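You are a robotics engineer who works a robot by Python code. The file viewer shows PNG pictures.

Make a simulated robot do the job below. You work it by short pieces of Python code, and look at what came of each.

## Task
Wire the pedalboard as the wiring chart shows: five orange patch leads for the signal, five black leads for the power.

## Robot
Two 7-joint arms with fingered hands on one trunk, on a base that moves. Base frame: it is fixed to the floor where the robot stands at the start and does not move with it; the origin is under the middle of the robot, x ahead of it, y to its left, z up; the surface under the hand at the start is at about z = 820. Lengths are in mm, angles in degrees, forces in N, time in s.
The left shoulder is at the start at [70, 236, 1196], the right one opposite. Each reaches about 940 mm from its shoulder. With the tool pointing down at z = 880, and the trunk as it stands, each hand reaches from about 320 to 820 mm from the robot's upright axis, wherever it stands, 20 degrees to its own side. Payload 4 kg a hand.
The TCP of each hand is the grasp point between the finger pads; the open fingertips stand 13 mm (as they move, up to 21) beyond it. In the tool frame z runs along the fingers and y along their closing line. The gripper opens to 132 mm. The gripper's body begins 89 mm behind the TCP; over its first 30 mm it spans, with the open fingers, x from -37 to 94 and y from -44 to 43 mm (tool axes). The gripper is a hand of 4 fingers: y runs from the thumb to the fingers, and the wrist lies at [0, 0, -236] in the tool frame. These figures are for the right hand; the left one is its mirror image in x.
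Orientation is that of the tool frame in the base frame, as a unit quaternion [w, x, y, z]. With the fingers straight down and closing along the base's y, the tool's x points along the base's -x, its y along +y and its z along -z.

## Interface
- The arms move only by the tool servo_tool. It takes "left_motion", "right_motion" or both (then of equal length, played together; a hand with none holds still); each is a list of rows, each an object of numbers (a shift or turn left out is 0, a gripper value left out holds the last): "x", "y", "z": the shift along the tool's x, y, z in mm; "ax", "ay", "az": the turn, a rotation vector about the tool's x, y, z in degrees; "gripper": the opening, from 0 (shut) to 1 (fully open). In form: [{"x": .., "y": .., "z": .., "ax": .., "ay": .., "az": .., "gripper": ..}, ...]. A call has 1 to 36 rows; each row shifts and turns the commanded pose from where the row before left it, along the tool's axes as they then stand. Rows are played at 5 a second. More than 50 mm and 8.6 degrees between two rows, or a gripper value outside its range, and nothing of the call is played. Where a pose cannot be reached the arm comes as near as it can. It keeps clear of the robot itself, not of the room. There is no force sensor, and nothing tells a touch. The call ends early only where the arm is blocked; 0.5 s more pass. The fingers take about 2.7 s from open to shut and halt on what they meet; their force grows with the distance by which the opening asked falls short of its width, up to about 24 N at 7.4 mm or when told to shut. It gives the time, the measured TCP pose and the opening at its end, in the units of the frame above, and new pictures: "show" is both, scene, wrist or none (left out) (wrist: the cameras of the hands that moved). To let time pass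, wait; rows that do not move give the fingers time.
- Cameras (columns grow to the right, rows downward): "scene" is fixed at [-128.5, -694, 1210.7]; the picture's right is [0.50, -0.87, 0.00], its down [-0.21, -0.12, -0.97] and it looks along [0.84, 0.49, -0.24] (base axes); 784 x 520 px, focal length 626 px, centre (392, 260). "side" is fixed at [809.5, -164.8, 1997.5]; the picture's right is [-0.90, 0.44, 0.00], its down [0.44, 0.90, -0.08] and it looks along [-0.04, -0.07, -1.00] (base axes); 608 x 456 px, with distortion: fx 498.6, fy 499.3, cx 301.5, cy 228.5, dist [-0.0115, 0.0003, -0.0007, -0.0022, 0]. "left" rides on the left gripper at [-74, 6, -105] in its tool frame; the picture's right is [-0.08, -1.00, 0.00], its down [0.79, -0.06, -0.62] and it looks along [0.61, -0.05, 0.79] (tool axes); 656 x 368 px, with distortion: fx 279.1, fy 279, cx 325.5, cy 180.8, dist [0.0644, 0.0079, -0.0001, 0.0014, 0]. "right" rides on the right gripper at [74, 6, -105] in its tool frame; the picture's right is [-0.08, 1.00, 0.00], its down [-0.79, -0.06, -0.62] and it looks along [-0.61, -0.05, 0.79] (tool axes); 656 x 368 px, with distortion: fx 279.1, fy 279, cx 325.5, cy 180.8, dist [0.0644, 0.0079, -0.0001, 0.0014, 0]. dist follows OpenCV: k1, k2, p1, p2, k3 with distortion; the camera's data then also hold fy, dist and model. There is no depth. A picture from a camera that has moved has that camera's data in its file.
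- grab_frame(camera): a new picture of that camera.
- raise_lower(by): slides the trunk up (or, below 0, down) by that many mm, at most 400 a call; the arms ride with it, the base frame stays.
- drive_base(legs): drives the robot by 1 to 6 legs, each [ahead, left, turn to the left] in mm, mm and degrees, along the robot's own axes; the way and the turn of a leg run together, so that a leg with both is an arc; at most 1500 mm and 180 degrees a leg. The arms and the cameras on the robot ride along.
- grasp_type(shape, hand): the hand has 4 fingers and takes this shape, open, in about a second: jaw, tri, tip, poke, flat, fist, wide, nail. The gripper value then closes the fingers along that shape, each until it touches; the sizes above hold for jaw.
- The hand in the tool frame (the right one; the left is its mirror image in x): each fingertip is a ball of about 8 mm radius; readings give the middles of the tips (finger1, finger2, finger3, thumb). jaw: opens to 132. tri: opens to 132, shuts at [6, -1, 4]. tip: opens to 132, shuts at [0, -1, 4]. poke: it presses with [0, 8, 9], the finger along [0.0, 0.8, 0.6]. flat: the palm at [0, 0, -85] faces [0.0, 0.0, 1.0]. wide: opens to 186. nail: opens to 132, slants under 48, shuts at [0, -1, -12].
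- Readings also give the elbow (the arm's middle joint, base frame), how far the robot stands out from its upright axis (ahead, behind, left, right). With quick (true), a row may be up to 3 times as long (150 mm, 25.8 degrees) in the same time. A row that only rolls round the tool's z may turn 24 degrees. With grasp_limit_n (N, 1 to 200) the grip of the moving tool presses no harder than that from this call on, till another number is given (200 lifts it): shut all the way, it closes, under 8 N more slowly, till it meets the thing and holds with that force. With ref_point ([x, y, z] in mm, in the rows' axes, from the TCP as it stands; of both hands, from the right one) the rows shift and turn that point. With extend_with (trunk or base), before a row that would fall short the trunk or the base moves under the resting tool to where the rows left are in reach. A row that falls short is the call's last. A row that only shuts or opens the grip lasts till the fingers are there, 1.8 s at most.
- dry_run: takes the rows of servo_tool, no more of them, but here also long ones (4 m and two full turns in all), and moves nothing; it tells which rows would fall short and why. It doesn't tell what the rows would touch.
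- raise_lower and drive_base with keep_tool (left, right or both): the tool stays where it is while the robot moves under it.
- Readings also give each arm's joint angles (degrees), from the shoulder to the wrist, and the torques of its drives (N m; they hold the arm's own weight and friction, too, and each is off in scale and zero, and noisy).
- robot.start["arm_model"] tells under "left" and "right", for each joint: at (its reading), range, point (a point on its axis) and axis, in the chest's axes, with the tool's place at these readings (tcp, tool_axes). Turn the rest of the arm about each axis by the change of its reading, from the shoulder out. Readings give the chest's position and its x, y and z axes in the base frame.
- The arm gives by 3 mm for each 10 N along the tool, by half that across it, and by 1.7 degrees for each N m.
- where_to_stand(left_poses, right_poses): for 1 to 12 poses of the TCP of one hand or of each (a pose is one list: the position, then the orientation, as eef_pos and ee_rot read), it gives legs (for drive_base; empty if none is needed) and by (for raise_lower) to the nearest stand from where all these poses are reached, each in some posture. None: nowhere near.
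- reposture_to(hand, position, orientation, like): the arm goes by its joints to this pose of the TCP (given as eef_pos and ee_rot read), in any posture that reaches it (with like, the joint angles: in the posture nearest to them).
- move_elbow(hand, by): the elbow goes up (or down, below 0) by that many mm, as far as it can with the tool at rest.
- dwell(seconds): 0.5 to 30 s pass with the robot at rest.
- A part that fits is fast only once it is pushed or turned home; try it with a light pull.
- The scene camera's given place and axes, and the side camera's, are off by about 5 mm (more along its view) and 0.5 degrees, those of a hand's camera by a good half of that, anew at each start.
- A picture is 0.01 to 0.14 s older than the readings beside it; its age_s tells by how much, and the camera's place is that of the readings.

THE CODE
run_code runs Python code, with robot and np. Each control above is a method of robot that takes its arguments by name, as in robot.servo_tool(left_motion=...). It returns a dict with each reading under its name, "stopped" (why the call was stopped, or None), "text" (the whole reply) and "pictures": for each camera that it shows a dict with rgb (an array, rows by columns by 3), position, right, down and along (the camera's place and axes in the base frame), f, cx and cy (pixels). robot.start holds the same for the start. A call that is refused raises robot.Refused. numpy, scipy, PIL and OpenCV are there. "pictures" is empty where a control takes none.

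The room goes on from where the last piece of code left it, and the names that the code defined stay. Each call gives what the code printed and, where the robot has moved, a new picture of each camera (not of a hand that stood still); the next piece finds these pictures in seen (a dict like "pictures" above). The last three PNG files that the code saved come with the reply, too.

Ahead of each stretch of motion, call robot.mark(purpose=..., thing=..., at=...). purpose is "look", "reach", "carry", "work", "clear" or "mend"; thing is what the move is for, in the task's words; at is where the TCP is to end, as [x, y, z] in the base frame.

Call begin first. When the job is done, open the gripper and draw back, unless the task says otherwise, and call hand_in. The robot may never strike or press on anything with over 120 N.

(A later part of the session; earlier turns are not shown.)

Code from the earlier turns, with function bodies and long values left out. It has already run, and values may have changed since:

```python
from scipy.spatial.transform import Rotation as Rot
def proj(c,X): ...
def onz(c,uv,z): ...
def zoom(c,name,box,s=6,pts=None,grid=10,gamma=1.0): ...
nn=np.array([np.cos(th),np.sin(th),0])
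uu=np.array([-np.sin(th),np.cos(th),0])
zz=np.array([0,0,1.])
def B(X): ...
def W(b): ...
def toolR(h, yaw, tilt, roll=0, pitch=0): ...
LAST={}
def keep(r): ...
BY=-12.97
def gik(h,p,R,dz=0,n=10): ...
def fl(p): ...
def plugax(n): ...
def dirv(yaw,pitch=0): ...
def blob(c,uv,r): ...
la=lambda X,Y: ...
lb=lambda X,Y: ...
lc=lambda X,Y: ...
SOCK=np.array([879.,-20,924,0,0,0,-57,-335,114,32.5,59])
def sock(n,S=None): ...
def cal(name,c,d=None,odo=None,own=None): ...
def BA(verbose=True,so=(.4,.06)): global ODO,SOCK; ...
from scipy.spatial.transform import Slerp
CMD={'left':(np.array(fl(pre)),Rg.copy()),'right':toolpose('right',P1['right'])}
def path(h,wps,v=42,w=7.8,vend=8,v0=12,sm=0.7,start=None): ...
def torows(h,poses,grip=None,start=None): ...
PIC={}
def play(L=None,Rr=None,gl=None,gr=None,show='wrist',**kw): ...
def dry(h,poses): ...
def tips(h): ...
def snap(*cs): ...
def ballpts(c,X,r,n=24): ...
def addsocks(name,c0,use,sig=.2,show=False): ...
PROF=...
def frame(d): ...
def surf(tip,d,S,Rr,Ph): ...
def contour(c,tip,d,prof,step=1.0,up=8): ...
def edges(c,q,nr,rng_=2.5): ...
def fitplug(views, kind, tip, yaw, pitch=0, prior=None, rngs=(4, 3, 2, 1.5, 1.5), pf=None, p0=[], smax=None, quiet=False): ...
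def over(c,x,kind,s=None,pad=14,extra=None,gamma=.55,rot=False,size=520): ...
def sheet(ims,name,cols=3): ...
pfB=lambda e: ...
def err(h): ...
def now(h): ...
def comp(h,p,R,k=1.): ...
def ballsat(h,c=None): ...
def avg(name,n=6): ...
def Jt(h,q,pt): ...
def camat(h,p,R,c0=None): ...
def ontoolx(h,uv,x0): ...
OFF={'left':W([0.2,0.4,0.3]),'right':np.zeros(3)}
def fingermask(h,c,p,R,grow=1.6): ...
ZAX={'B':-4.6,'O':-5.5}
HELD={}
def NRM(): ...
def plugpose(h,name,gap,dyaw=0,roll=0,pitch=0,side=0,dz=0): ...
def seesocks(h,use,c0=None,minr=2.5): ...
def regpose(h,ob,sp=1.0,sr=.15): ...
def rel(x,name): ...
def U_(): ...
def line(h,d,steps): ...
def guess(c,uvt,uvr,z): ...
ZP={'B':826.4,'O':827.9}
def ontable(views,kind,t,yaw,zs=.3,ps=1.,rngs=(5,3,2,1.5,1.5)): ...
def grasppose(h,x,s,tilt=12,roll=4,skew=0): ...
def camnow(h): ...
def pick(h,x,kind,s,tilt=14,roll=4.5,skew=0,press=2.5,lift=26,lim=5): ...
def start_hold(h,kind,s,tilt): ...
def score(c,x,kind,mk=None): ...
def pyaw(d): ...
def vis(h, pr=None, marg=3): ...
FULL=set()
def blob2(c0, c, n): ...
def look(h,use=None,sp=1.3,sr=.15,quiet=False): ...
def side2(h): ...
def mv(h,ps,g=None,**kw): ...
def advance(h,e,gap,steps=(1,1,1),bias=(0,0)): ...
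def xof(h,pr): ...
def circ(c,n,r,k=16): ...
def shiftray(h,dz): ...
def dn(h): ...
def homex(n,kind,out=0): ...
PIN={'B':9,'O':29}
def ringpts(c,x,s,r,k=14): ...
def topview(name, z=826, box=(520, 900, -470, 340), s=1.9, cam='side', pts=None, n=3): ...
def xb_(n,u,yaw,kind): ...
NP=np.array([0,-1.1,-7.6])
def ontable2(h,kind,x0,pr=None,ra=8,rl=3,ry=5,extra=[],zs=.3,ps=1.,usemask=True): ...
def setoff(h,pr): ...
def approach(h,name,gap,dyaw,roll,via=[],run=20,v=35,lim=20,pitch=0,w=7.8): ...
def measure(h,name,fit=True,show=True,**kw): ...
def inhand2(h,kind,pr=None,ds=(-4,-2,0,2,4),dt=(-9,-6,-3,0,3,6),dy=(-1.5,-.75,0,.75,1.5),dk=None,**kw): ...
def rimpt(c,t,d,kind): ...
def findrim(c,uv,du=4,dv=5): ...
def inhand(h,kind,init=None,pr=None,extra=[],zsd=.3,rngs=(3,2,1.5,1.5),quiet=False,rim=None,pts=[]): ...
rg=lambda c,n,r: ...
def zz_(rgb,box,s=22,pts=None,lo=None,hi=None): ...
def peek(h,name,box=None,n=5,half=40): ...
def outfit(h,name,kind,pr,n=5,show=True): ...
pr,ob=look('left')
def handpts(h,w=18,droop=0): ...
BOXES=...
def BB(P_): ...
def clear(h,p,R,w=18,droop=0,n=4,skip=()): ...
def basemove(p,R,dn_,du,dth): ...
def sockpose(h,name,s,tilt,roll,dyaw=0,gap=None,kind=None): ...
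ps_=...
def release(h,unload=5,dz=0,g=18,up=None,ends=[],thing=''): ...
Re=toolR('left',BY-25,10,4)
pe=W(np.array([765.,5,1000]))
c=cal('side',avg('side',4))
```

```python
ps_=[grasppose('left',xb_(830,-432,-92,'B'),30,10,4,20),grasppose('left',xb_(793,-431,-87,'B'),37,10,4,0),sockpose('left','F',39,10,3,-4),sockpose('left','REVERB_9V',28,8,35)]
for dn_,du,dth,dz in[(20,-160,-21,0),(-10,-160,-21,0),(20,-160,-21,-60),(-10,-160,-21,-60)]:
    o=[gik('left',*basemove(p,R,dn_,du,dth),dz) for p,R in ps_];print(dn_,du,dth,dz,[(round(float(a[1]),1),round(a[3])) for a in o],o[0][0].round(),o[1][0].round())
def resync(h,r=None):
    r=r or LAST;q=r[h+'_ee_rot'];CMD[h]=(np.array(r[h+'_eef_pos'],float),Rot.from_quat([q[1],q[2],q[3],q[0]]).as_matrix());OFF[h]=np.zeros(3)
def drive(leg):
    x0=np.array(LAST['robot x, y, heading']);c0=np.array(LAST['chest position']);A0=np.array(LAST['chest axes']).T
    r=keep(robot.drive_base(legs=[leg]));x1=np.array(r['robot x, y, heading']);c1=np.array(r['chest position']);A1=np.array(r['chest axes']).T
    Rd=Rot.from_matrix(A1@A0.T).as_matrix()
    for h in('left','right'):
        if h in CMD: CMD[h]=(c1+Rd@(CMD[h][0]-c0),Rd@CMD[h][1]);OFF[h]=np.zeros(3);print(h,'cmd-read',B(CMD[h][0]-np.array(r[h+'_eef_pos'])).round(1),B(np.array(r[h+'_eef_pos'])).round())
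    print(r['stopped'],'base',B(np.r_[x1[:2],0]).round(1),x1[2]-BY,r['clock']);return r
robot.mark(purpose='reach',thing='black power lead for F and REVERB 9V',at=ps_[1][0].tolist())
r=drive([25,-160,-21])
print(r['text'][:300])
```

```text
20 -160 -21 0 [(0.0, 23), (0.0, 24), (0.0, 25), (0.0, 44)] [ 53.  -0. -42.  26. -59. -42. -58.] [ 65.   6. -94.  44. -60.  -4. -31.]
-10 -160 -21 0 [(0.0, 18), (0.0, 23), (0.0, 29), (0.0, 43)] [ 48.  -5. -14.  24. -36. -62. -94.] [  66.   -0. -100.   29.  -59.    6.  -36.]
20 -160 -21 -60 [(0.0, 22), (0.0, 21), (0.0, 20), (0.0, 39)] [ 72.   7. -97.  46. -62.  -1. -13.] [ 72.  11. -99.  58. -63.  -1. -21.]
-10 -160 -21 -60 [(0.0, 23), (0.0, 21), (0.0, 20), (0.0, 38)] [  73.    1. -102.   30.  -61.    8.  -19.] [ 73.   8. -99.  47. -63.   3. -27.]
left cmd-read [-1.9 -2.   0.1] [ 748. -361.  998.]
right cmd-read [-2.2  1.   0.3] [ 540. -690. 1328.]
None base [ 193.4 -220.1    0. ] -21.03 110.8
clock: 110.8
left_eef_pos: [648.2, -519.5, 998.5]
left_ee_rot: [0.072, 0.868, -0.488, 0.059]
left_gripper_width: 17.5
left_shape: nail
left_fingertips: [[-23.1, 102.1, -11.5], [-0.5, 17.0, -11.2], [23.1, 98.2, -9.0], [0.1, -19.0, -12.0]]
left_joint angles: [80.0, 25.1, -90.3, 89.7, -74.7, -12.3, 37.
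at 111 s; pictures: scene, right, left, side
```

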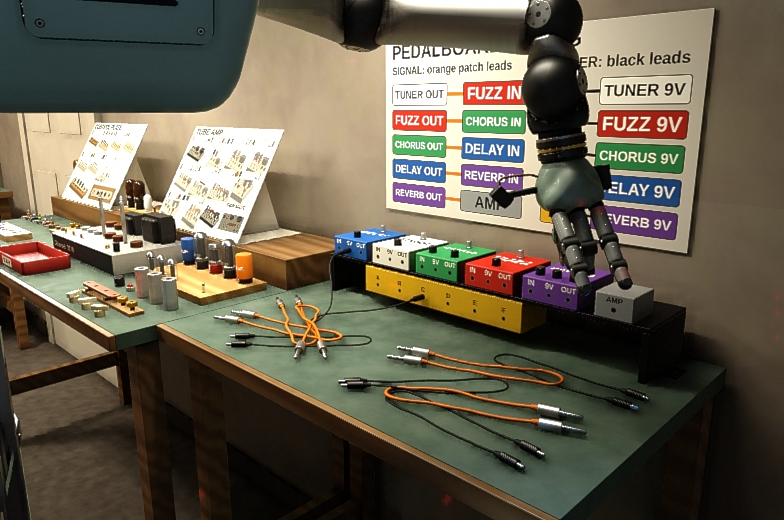

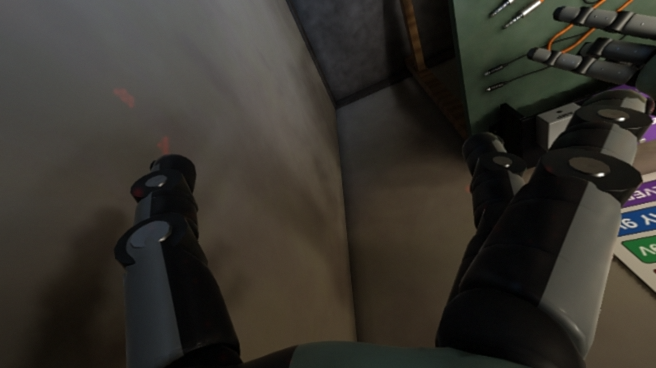

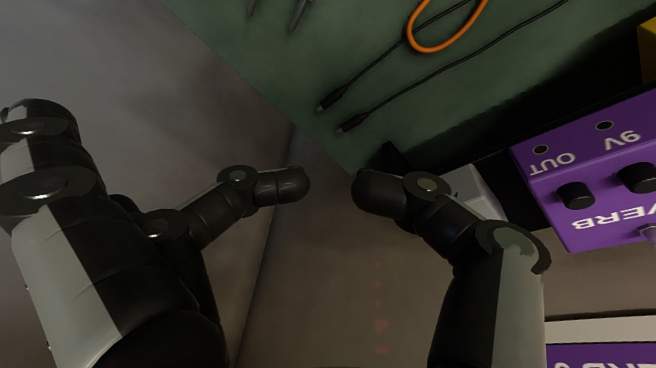

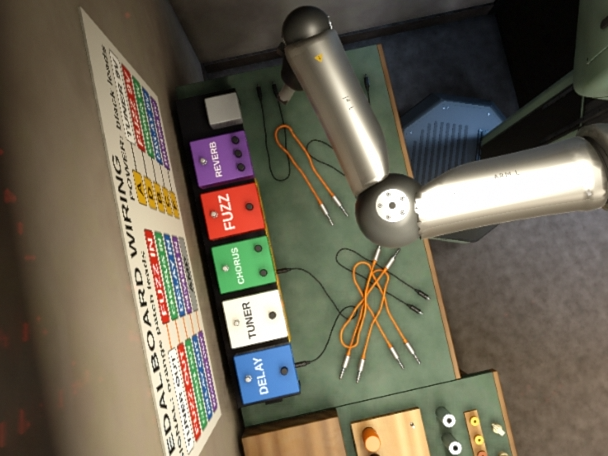

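```python
c=cal('left',seen['left']) if False else None
snap('left');pr,ob=look('left')
x=xb_(793,-431,-87,'B')
def hover(h,x,kind,s,tilt=10,roll=4,skew=0,up=11,via=[],g=18,v=42,over_=35,thing=''):
    tp,Rg=grasppose(h,x,s,tilt,roll,skew);tp=tp-[0,0,ZP[kind]-826.4]
    print('clear',clear(h,tp+OFF[h],Rg,n=3))
    robot.mark(purpose='reach',thing=thing,at=tp.tolist())
    ps=path(h,via+[(tp+(up+over_)*zz,Rg),(tp+up*zz,Rg)],v=v,vend=6)
    r=mv(h,ps,g)
    return r
r=hover('left',x,'B',35.5,9,3.5,15,thing='black power lead for F and REVERB 9V')
pr,ob=look('left');x1,c=ontable2('left','B',x,pr)
print(B(x1[:3]),x1[3]-BY)
cc=cal('scene',avg('scene',3))
sheet([over(c,x1,'B',size=620,pad=30),over(cc,x1,'B',size=620,pad=25)],'a.png')
```

```text
reg d [0.74 4.07 1.17] [ 0.1  -0.05  0.11] res [('REVERB_OUT', 0.1)]
clear [(('table', 'idleR'), 4.4), (('table', 'idleF'), 11.6), (('legR', 'thumb'), 29.5)]
left rows 7 B [ 791.9 -394.3  829.3] err [ 1.83  2.87 -0.63] [-0.17 -0.17  0.08] w 17.5 tips [-0.5, 17.0, -11.2] [0.1, -19.0, -12.0] q [  71.    6. -107.   47.  -54.    3.   -8.] t 112.6
 no sockets seen
fit tip [ 791.8 -437.9  826.3] yaw -88.7 pitch -0.2 [] sd [0.2 0.6 0.4 0.5 0.8] [(73, 0.29)]
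[ 791.77987393 -437.87334969  826.28697517] -88.7036592487101
at 113 s; pictures: scene, left, side, a.png
```

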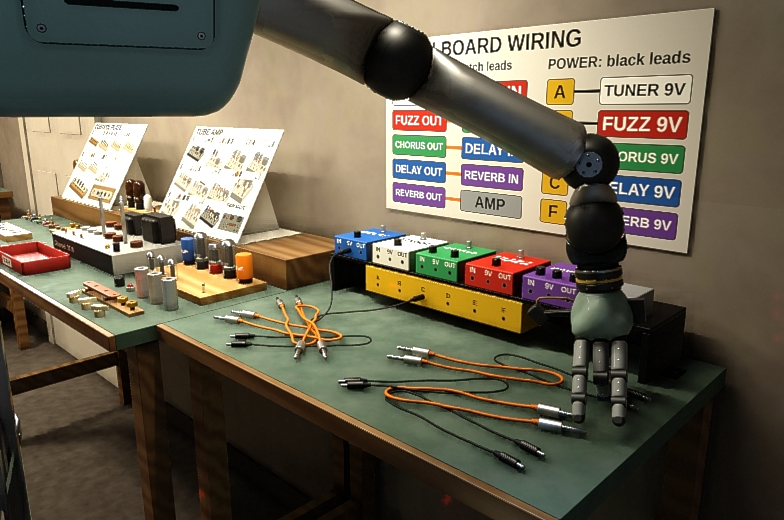

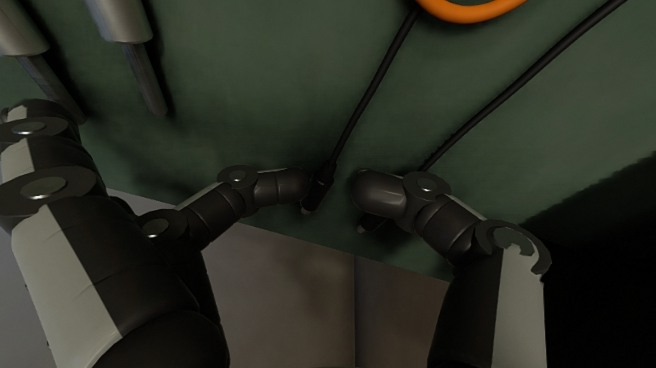

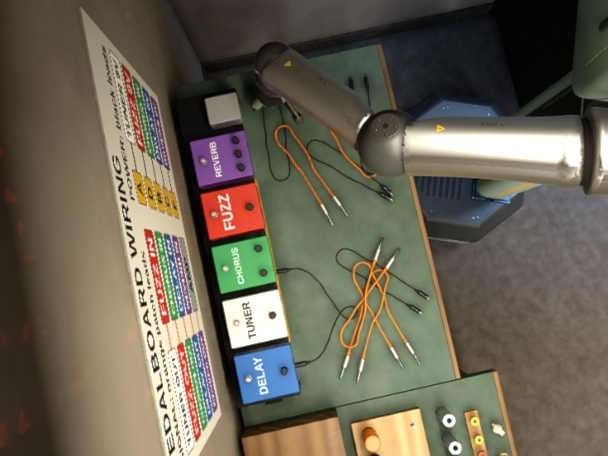

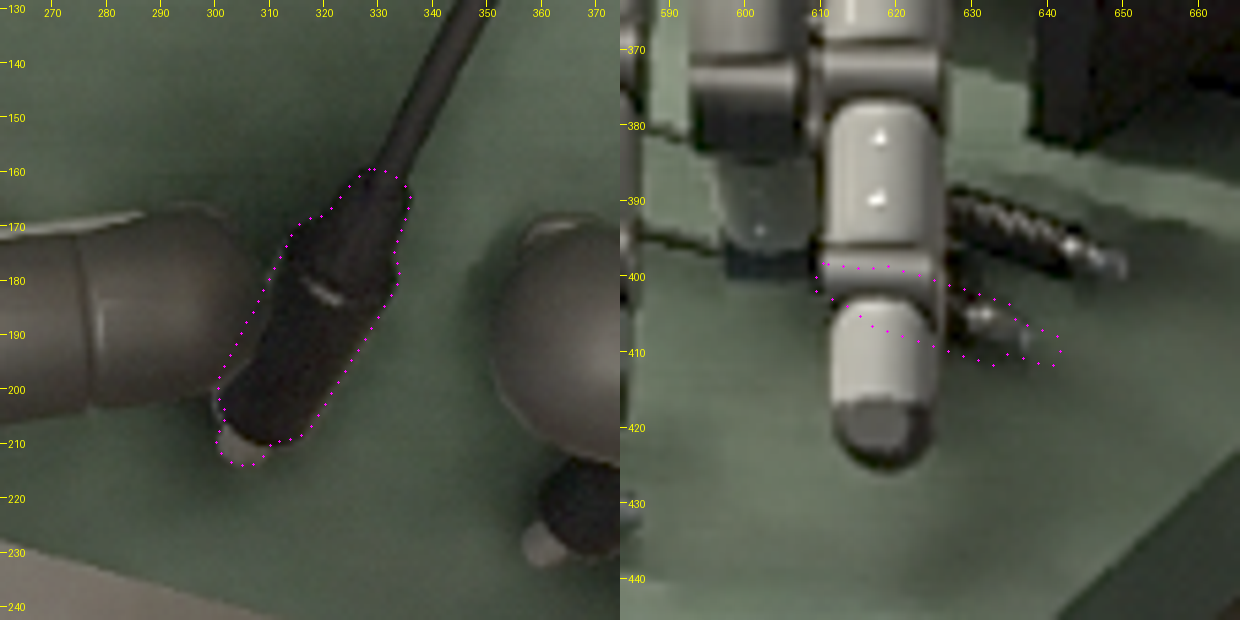

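```python
PROF['B']=[(0,2.0),(0.7,2.6),(9,2.6),(9,4.7),(9.6,5.2),(31.9,5.2),(32.5,4.7),(32.5,3.9),(41.5,2.6)]
x1,c=ontable2('left','B',x1,pr,ra=2,rl=1,ry=2)
tp,Rg,A1,A2=pick('left',x1,'B',35.5,tilt=7,roll=5,skew=19,press=2.0,lim=6)
sheet([zoom(A,None,[270,130,400,250],5,gamma=.45) for A in(A1,A2)],'a.png')
print(LAST['left_fingertips'])
```

```text
fit tip [ 791.7 -438.1  826.3] yaw -89.2 pitch -0.3 [] sd [0.2 0.5 0.4 0.5 0.8] [(73, 0.14)]
left rows 5 B [ 793.5 -400.4  818.3] err [3.6  3.71 1.23] [-0.01 -0.17  0.15] w 17.6 tips [-0.5, 17.0, -11.2] [-0.8, -18.1, -13.2] q [  70.   -0. -109.   34.  -56.    9.   -9.] t 113.9
[21.8, -3.51, 6.06, 1.15, 0.41, -0.27, -0.13]
left rows 1 B [ 793.6 -400.9  817.9] err [3.75 3.22 0.84] [-0.01 -0.18  0.1 ] w 5.8 tips [-0.4, 8.8, -10.8] [-1.0, -13.7, -13.4] q [  70.   -0. -109.   34.  -56.    9.   -9.] t 115.0
[[-23.0, 100.9, -10.4], [-0.4, 8.8, -10.8], [22.5, 99.2, -8.5], [-1.0, -13.7, -13.4]]
at 116 s; pictures: scene, left, side, a.png
```

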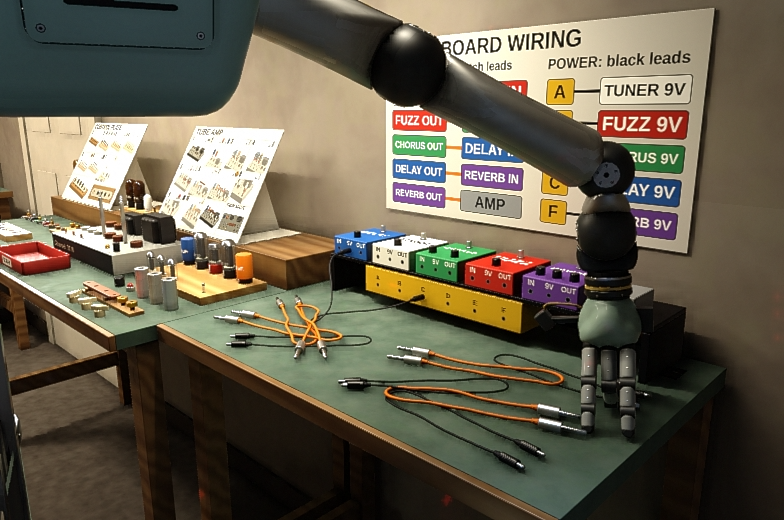

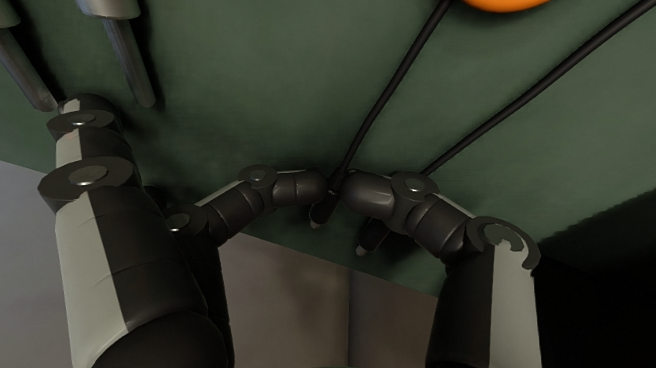

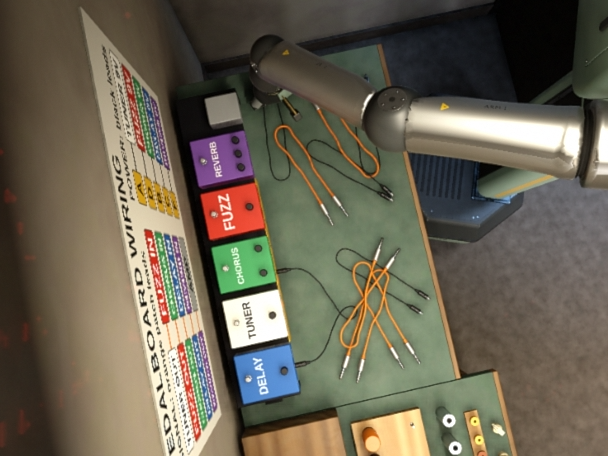

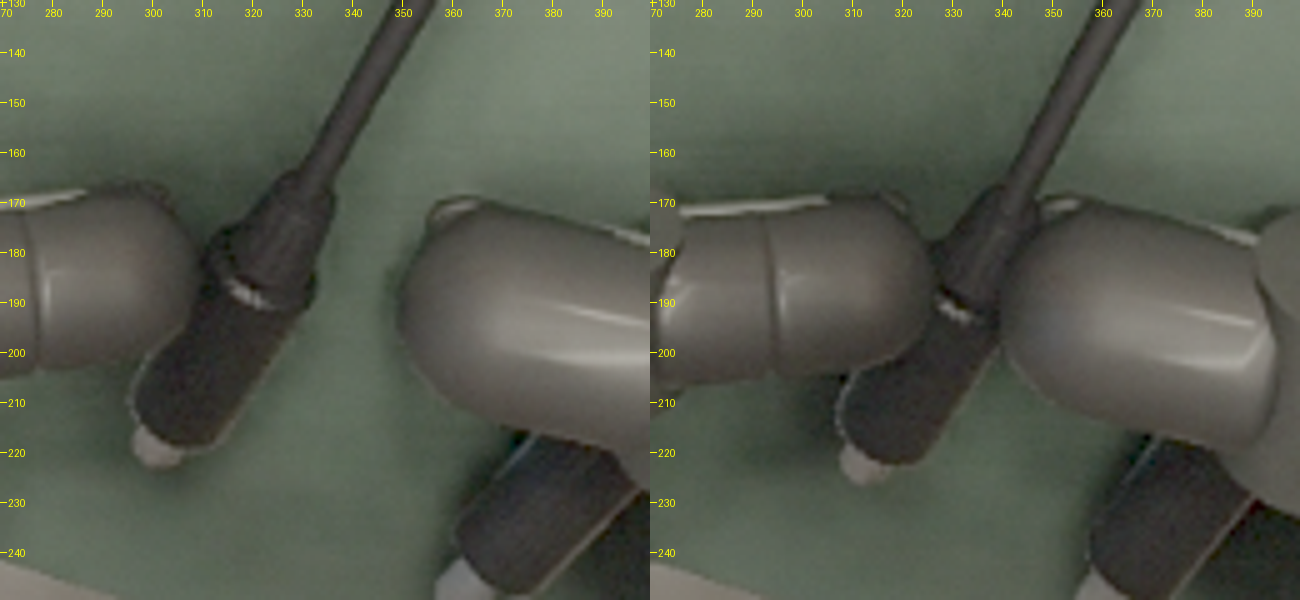

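```python
p,R=CMD['left'];g=p+R@NP;R2=Rot.from_euler('z',-7,degrees=True).as_matrix()@R
r=mv('left',[(g-R2@NP+.5*zz,R2)]*2,0,grasp_limit_n=12)
A3=PIC['left']
sheet([zoom(A,None,[270,130,400,250],5,gamma=.45) for A in(A2,A3)],'a.png')
print(LAST['left_fingertips'])
```

```text
left rows 2 B [ 791.5 -402.1  818.6] err [1.82 1.84 1.11] [-0.13  0.75  0.36] w 2.5 tips [-1.1, 8.2, -9.9] [0.3, -11.9, -13.5] q [  70.   -3. -113.   30.  -56.   15.  -16.] t 117.0
[[-22.7, 87.7, -0.8], [-1.1, 8.2, -9.9], [22.2, 79.8, 2.8], [0.3, -11.9, -13.5]]
at 117 s; pictures: scene, left, side, a.png
```

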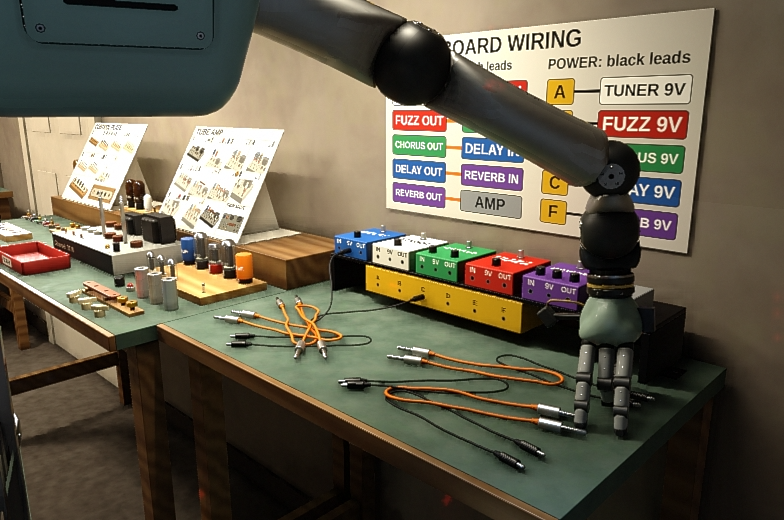

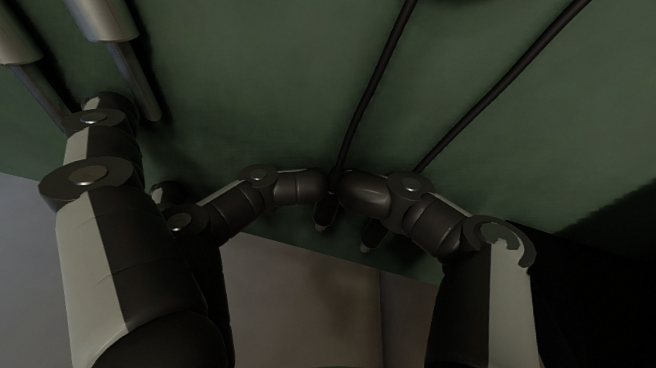

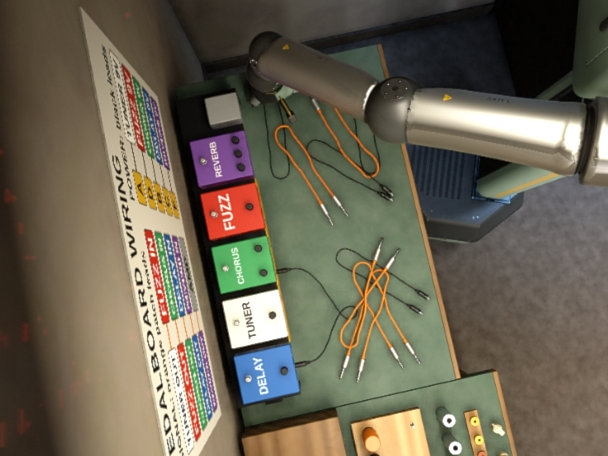

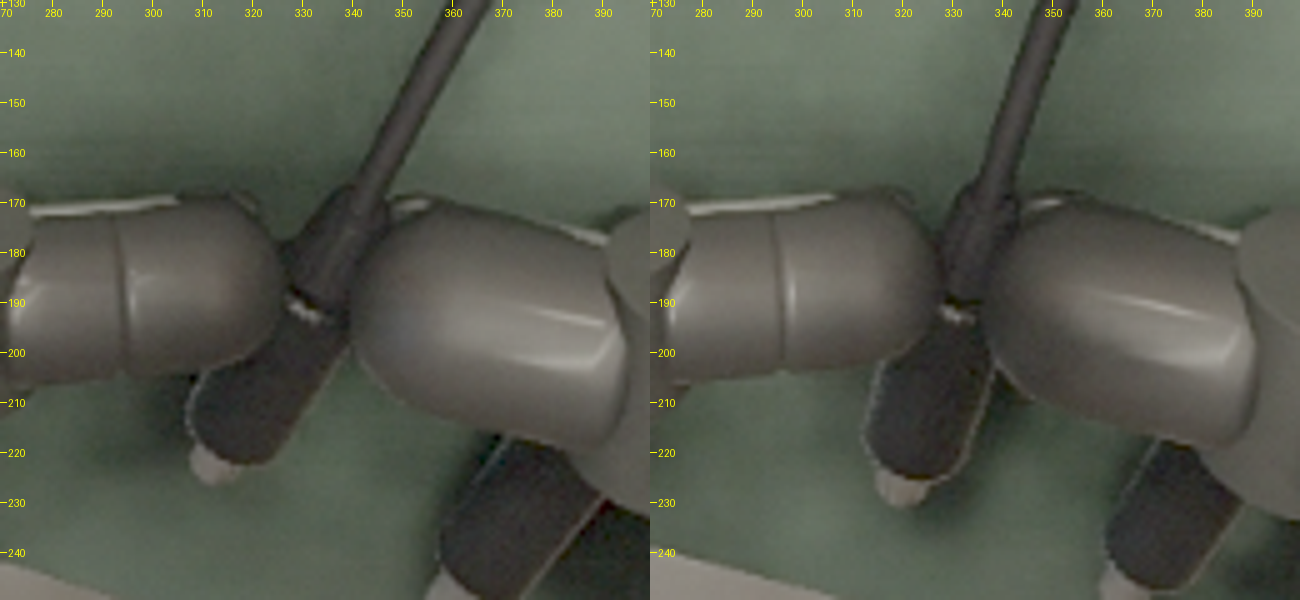

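```python
h='left';ZAX['B']=-6.0
start_hold(h,'B',35,7);t_,d_,k_=HELD[h];d_=d_+[0,.1,0];d_/=np.linalg.norm(d_);HELD[h]=(np.array([0,-1.8,-6])+35*d_,d_,k_)
c=camnow(h);rim,st=findrim(c,(331,192));print(rim,st)
x,c=inhand(h,'B',rim=rim,zsd=1.);im0=over(c,x,'B',size=620)
HELD[h]=(HELD[h][0]*[1,0,1]+[0,-1.5,0],HELD[h][1]*[1,0,1]/np.linalg.norm(HELD[h][1]*[1,0,1]),'B')
p,R=CMD[h];OFF[h]=np.zeros(3)
tp,Rg=plugpose(h,'F',16,-4,3,3)
print(clear(h,tp+25*NRM(),Rg,0,2))
robot.mark(purpose='carry',thing='black power lead to supply socket F',at=tp.tolist())
Rm=Slerp([0,1],Rot.from_matrix([R,Rg]))(.6).as_matrix()
r=approach(h,'F',16,-4,3,pitch=3,lim=12,via=[(p+22*zz,R),(W(np.array([800.,-270,870])),Rm)],run=18)
pr,ob=look(h);setoff(h,pr);c=camat(h,*pr);x=xof(h,pr)
cc=cal('scene',avg('scene',3))
sheet([im0,over(c,x,'B',size=620,extra=proj(c,sock('F'))),over(cc,x,'B',size=620,pad=12,extra=proj(cc,sock('F')))],'a.png')
print(rel(x,'F'))
```

```text
[331.        192.7881967] 23.448452885128983
fit tip [ 797.9 -439.2  821.9] yaw -79.5 pitch -2.4 [] sd [0.4 1.1 0.8 1.5 0.6] [(36, 0.3)]
 in hand: tip [36.4  0.3  0.1] s 37.0 axis [-1.1 -6. ] tilt 9.6 skew 2.1
[(('pedals', 'palm'), 4.6), (('deck', 'idleF'), 5.0), (('knobs', 'box'), 7.1), (('pedals', 'idleF'), 7.2)]
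left rows 13 B [ 833.9 -158.1  856.7] err [3.04 5.06 0.35] [-0.1   0.03  0.21] w 1.8 tips [-1.1, 8.2, -9.9] [0.9, -12.0, -12.1] q [ 65.  45. -93.  84. -56. -24.  50.] t 120.7
 reg d [0.83 5.11 0.77] [-0.01 -0.01  0.06] res [('F', 0.1)]
[15.23975297  5.15724189  0.77659   ]
at 121 s; pictures: scene, left, side, a.png
```

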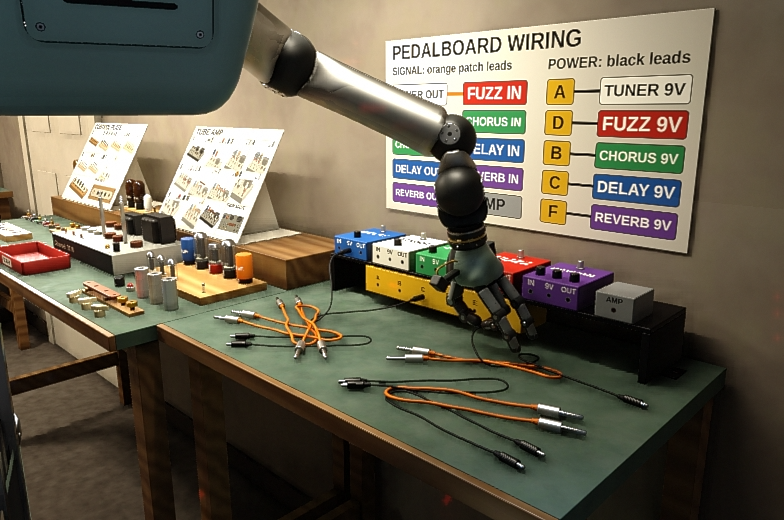

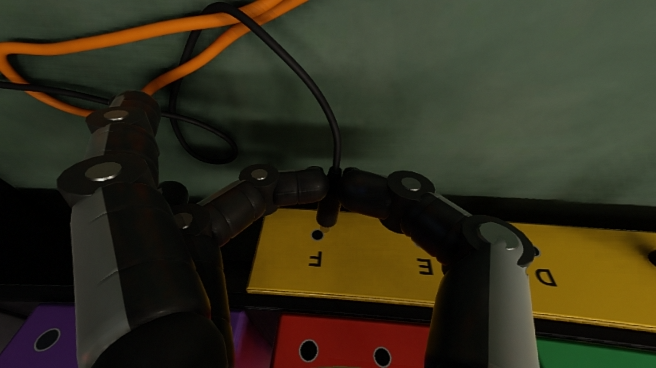

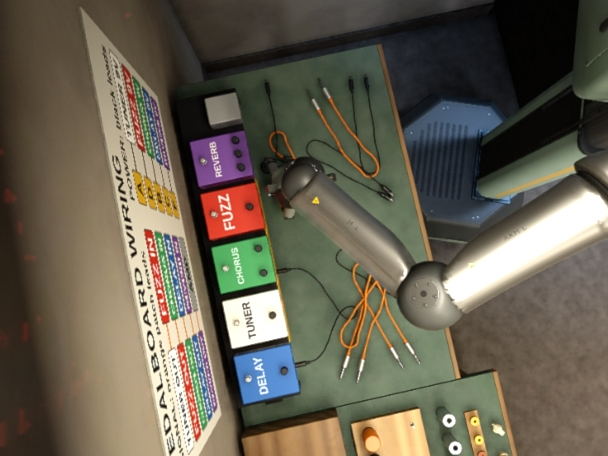

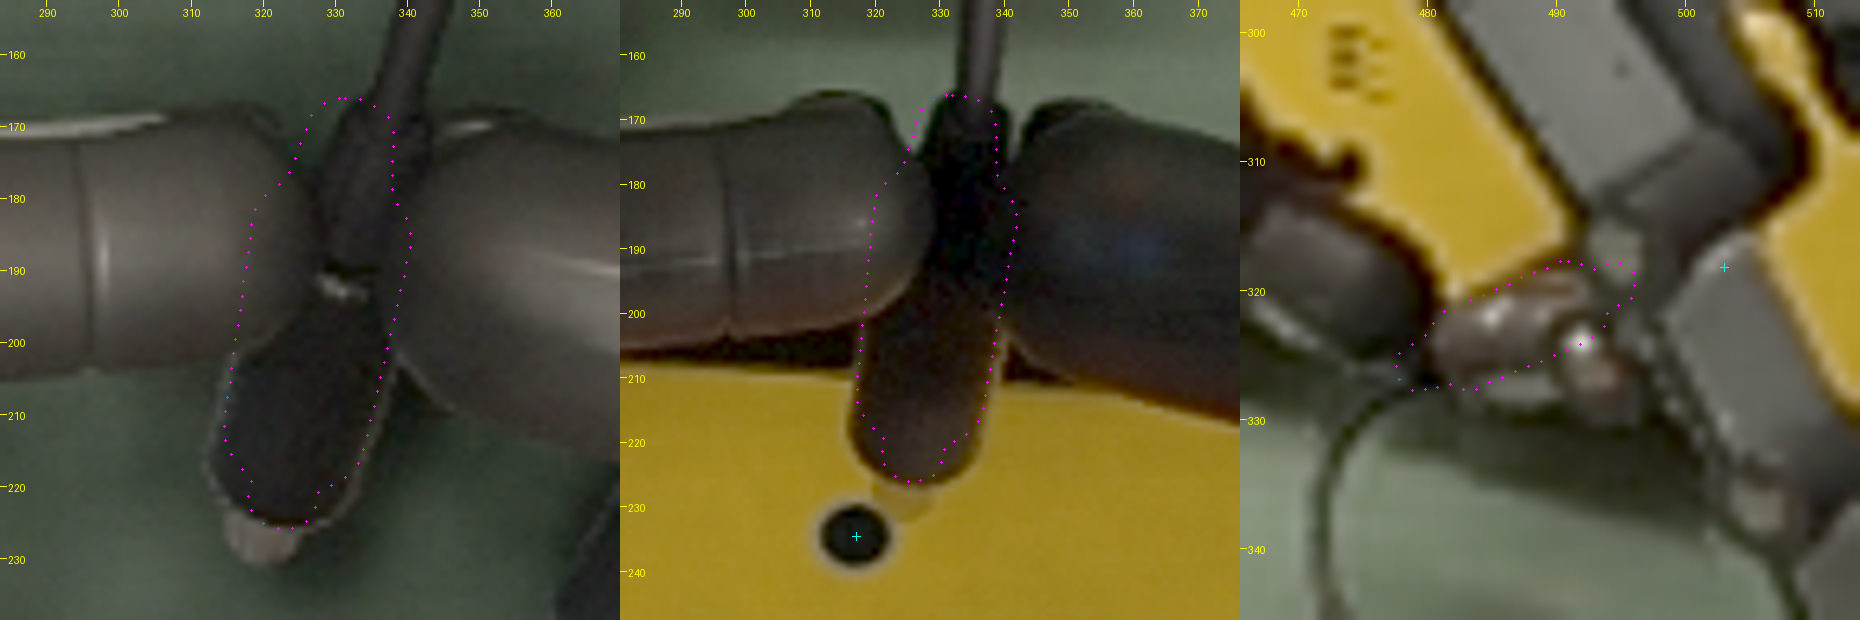

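```python
bias=W(np.array([2.5,3.7,.3]));CMD[h]=(CMD[h][0]+bias,CMD[h][1]);OFF[h]=OFF[h]-bias
PIC[h]=avg(h,4);pr,ob=look(h);setoff(h,pr);H0=HELD[h];ims=[]
for z in(-4.5,-6,-7.5,-9):
    ZAX['B']=z;HELD[h]=H0
    x,c=inhand2(h,'B',pr,ds=(-2,-1,0,1,2),dt=(-10,-8,-6,-4,-2,0),zsd=.05)
    print(z,round(score(c,x,'B',fingermask(h,c,*pr))),rel(x,'F').round(2),x[4])
    ims.append(over(c,x,'B',size=480,gamma=.4,pad=6))
ZAX['B']=-6;sheet(ims,'a.png',4)
```

```text
reg d [ 1.44 -0.03 -0.7 ] [-0.07  0.05  0.07] res [('REVERB_OUT', 0.1), ('F', 0.1)]
fit tip [ 874.4 -160.2  865.4] yaw -6.6 pitch 6.3 [] sd [1.8 0.5 1.3 0.7 1.9] [(67, 0.25)]
 in hand: tip [42.2 -0.9  0.2] s 42.5 axis [-2.5 -4.5] tilt 6.4 skew 2.1
-4.5 924 [8.18 4.25 1.25] 6.304815811227335
fit tip [ 872.4 -160.1  866.4] yaw -6.5 pitch 5.9 [] sd [1.7 0.5 1.2 0.7 1.9] [(67, 0.24)]
 in hand: tip [40.5 -0.8 -1.2] s 40.8 axis [-2.2 -6. ] tilt 6.7 skew 1.9
-6 928 [10.16  4.34  2.27] 5.918225545702211
fit tip [ 870.8 -159.9  867.2] yaw -6.1 pitch 5.2 [] sd [1.6 0.5 1.1 0.7 1.8] [(67, 0.23)]
 in hand: tip [39.1 -0.8 -2.4] s 39.4 axis [-1.8 -7.5] tilt 7.5 skew 1.5
-7.5 955 [11.81  4.47  3.1 ] 5.178123079840639
fit tip [ 868.4 -159.8  868.5] yaw -5.9 pitch 5.2 [] sd [1.5 0.5 1.1 0.7 1.9] [(67, 0.22)]
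 in hand: tip [37.1 -0.7 -4.1] s 37.4 axis [-1.6 -9. ] tilt 7.5 skew 1.3
-9 983 [14.13  4.59  4.4 ] 5.1771990855059995
at 121 s; pictures: a.png
```

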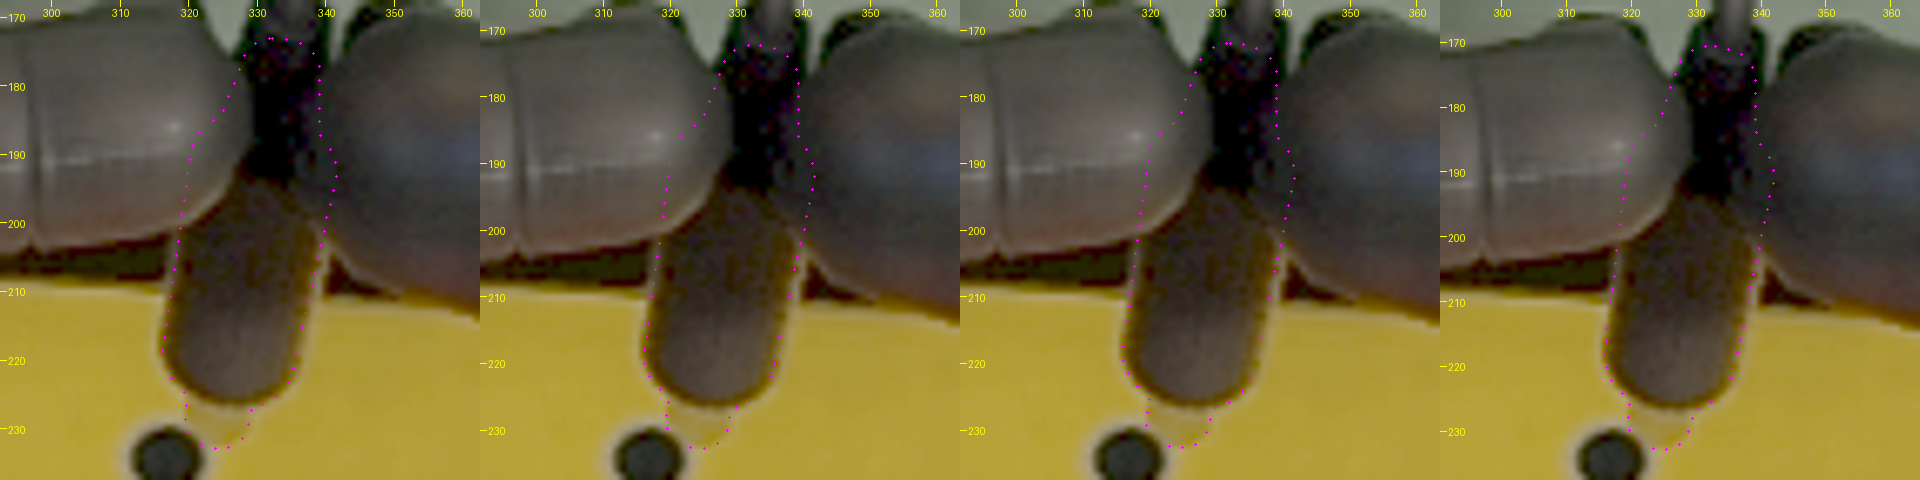

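```python
ZAX['B']=-8.3;HELD[h]=H0
x,c=inhand2(h,'B',pr,ds=(-2,-1,0,1,2),dt=(-10,-8,-6,-4,-2,0),zsd=.05,rim=np.array([331,192.8]))
im0=over(c,x,'B',size=620,gamma=.4,pad=6)
print(rel(x,'F'),x[3]-BY-SOCK[3],x[4])
def align(h,name,gap,dyaw=None,pitch=None,steps=3,bias=(0,0)):
    # turn about the plug's tip to the wanted yaw and pitch, centre it, and close in to the gap
    p,R=CMD[h];x=xof(h,PR[h]);e=rel(x,name);t=HELD[h][0]
    dy=0 if dyaw is None else BY+SOCK[3]+dyaw-x[3];dp=0 if pitch is None else pitch-x[4]
    Q=Rot.from_rotvec(np.radians(dy)*zz)*Rot.from_rotvec(-np.radians(dp)*U_());o=[]
    lat=-(e[1]-bias[0])*U_()-(e[2]-bias[1])*zz
    for i in range(1,steps+1):
        k=min(1,i/max(1,steps-1));a=i/steps;Ri=Rot.from_rotvec(Q.as_rotvec()*k).as_matrix()@R
        o.append((p+R@t-Ri@t+lat*k+(e[0]-gap)*a*NRM(),Ri))
    return o
PR={h:pr}
ps=align(h,'F',4.5,dyaw=-3.5,pitch=4,steps=4);print(np.degrees(np.arcsin(ps[-1][1][:,2]@NRM())),clear(h,ps[-1][0]+OFF[h]+13.5*NRM(),ps[-1][1],0,2))
r=mv(h,ps)
pr,x,e=peek(h,'F');PR[h]=pr
```

```text
fit tip [ 865.6 -159.6  871.3] yaw -5.8 pitch 11.3 [] sd [0.2 0.2 0.3 0.8 0.5] [(67, 0.18)]
 in hand: tip [34.9 -0.5 -7.5] s 34.9 axis [-1.4 -8.3] tilt 1.3 skew 1.5
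[16.96032824  4.77785801  7.21347865] -5.011511281211951 11.339577726072914
5.1371230434638715 [(('pedals', 'palm'), -7.3), (('deck', 'idleF'), -3.0), (('knobs', 'box'), -2.1), (('pedals', 'idleF'), -1.9)]
left rows 4 B [ 843.6 -163.8  852.7] err [-0.5   1.48 -1.01] [-0.09 -0.27  0.29] w 1.8 tips [-1.1, 8.2, -9.9] [0.9, -12.0, -12.1] q [ 66.  40. -91.  73. -62. -14.  48.] t 122.0
 reg d [-0.93 -0.05  0.61] [-0.06 -0.01  0.08] res [('D', 0.1), ('F', 0.1)]
 gap,side,up [ 5.44 -0.06  0.64] yaw -3.4 pitch 4.1 [21.91, 2.14, 9.59, 2.56, 0.36, -0.44, -0.17]
at 122 s; pictures: scene, left, side, a.png
```

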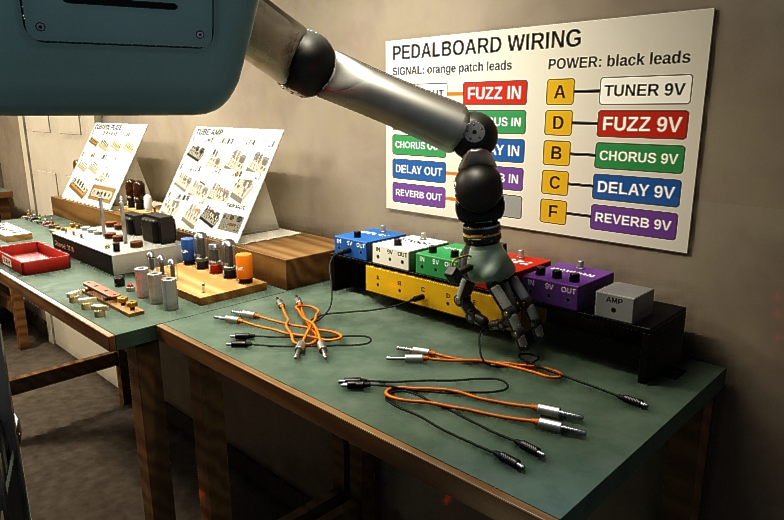

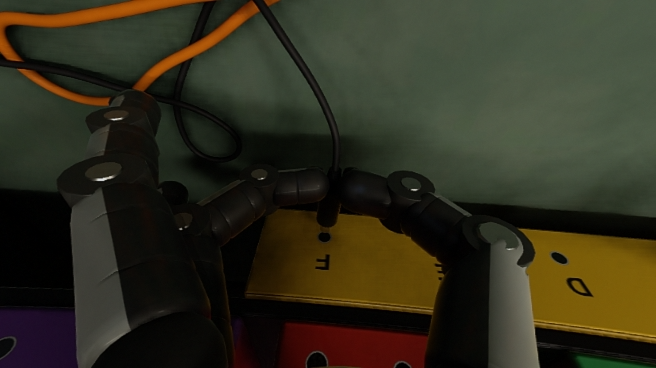

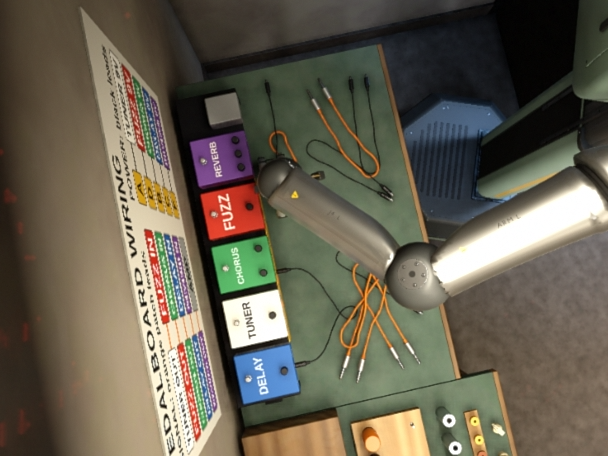

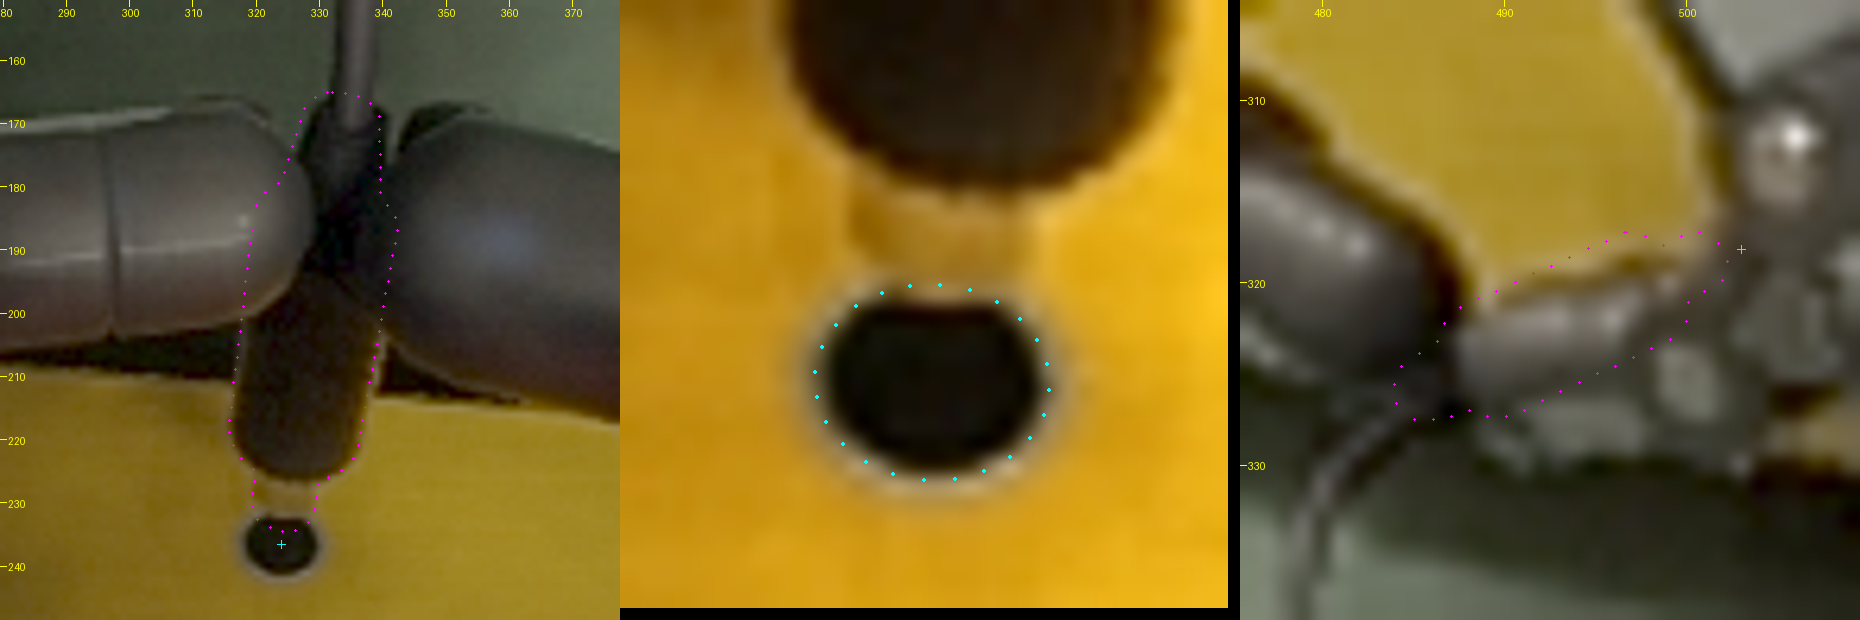

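```python
PROF['B']=[(0,1.0),(0.5,1.8),(1.2,2.35),(2.2,2.6),(9,2.6),(9,4.7),(9.6,5.2),(31.9,5.2),(32.5,4.7),(32.5,3.9),(41.5,2.6)]
def sethold(h,tip,ax,kind):
    tip=np.array(tip,float);d=tip-np.array([0,ax[0],ax[1]]);HELD[h]=(tip,d/np.linalg.norm(d),kind)
sethold(h,[35.4,-.5,-6.3],[-1.5,-8.1],'B')
x=xof(h,pr);c=camat(h,*pr);print(rel(x,'F'),x[4]);im0=over(c,x,'B',size=620,gamma=.4,pad=6)
ps=align(h,'F',-2.5,pitch=6,steps=4,bias=(0,.2))
robot.mark(purpose='work',thing='black power lead into supply socket F',at=(ps[-1][0]+7*NRM()).tolist())
print(clear(h,ps[-1][0]+OFF[h],ps[-1][1],0,2))
r=mv(h,ps)
pr,x,e=peek(h,'F');PR[h]=pr;im0.save('b.png')
```

```text
[ 4.85208415 -0.16684572 -0.52370365] 2.4713131231768934
[(('knobs', 'box'), 1.2), (('pedals', 'palm'), 4.6), (('deck', 'idleF'), 6.1), (('pedals', 'idleF'), 7.7)]
left rows 4 B [ 851.8 -164.1  851.3] err [-0.29  1.18 -1.05] [-0.    0.22  0.33] w 1.8 tips [-1.1, 8.2, -9.9] [0.9, -12.0, -12.1] q [ 66.  40. -92.  74. -59. -17.  48.] t 123.3
 reg d [-1.13  0.34 -1.27] [-0.04  0.01  0.03] res [('D', 0.0)]
 gap,side,up [-1.37  0.3  -1.07] yaw -3.7 pitch 6.0 [23.33, 2.99, 11.35, 2.09, 1.18, -1.39, -0.12]
at 123 s; pictures: scene, left, side, a.png, b.png
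```

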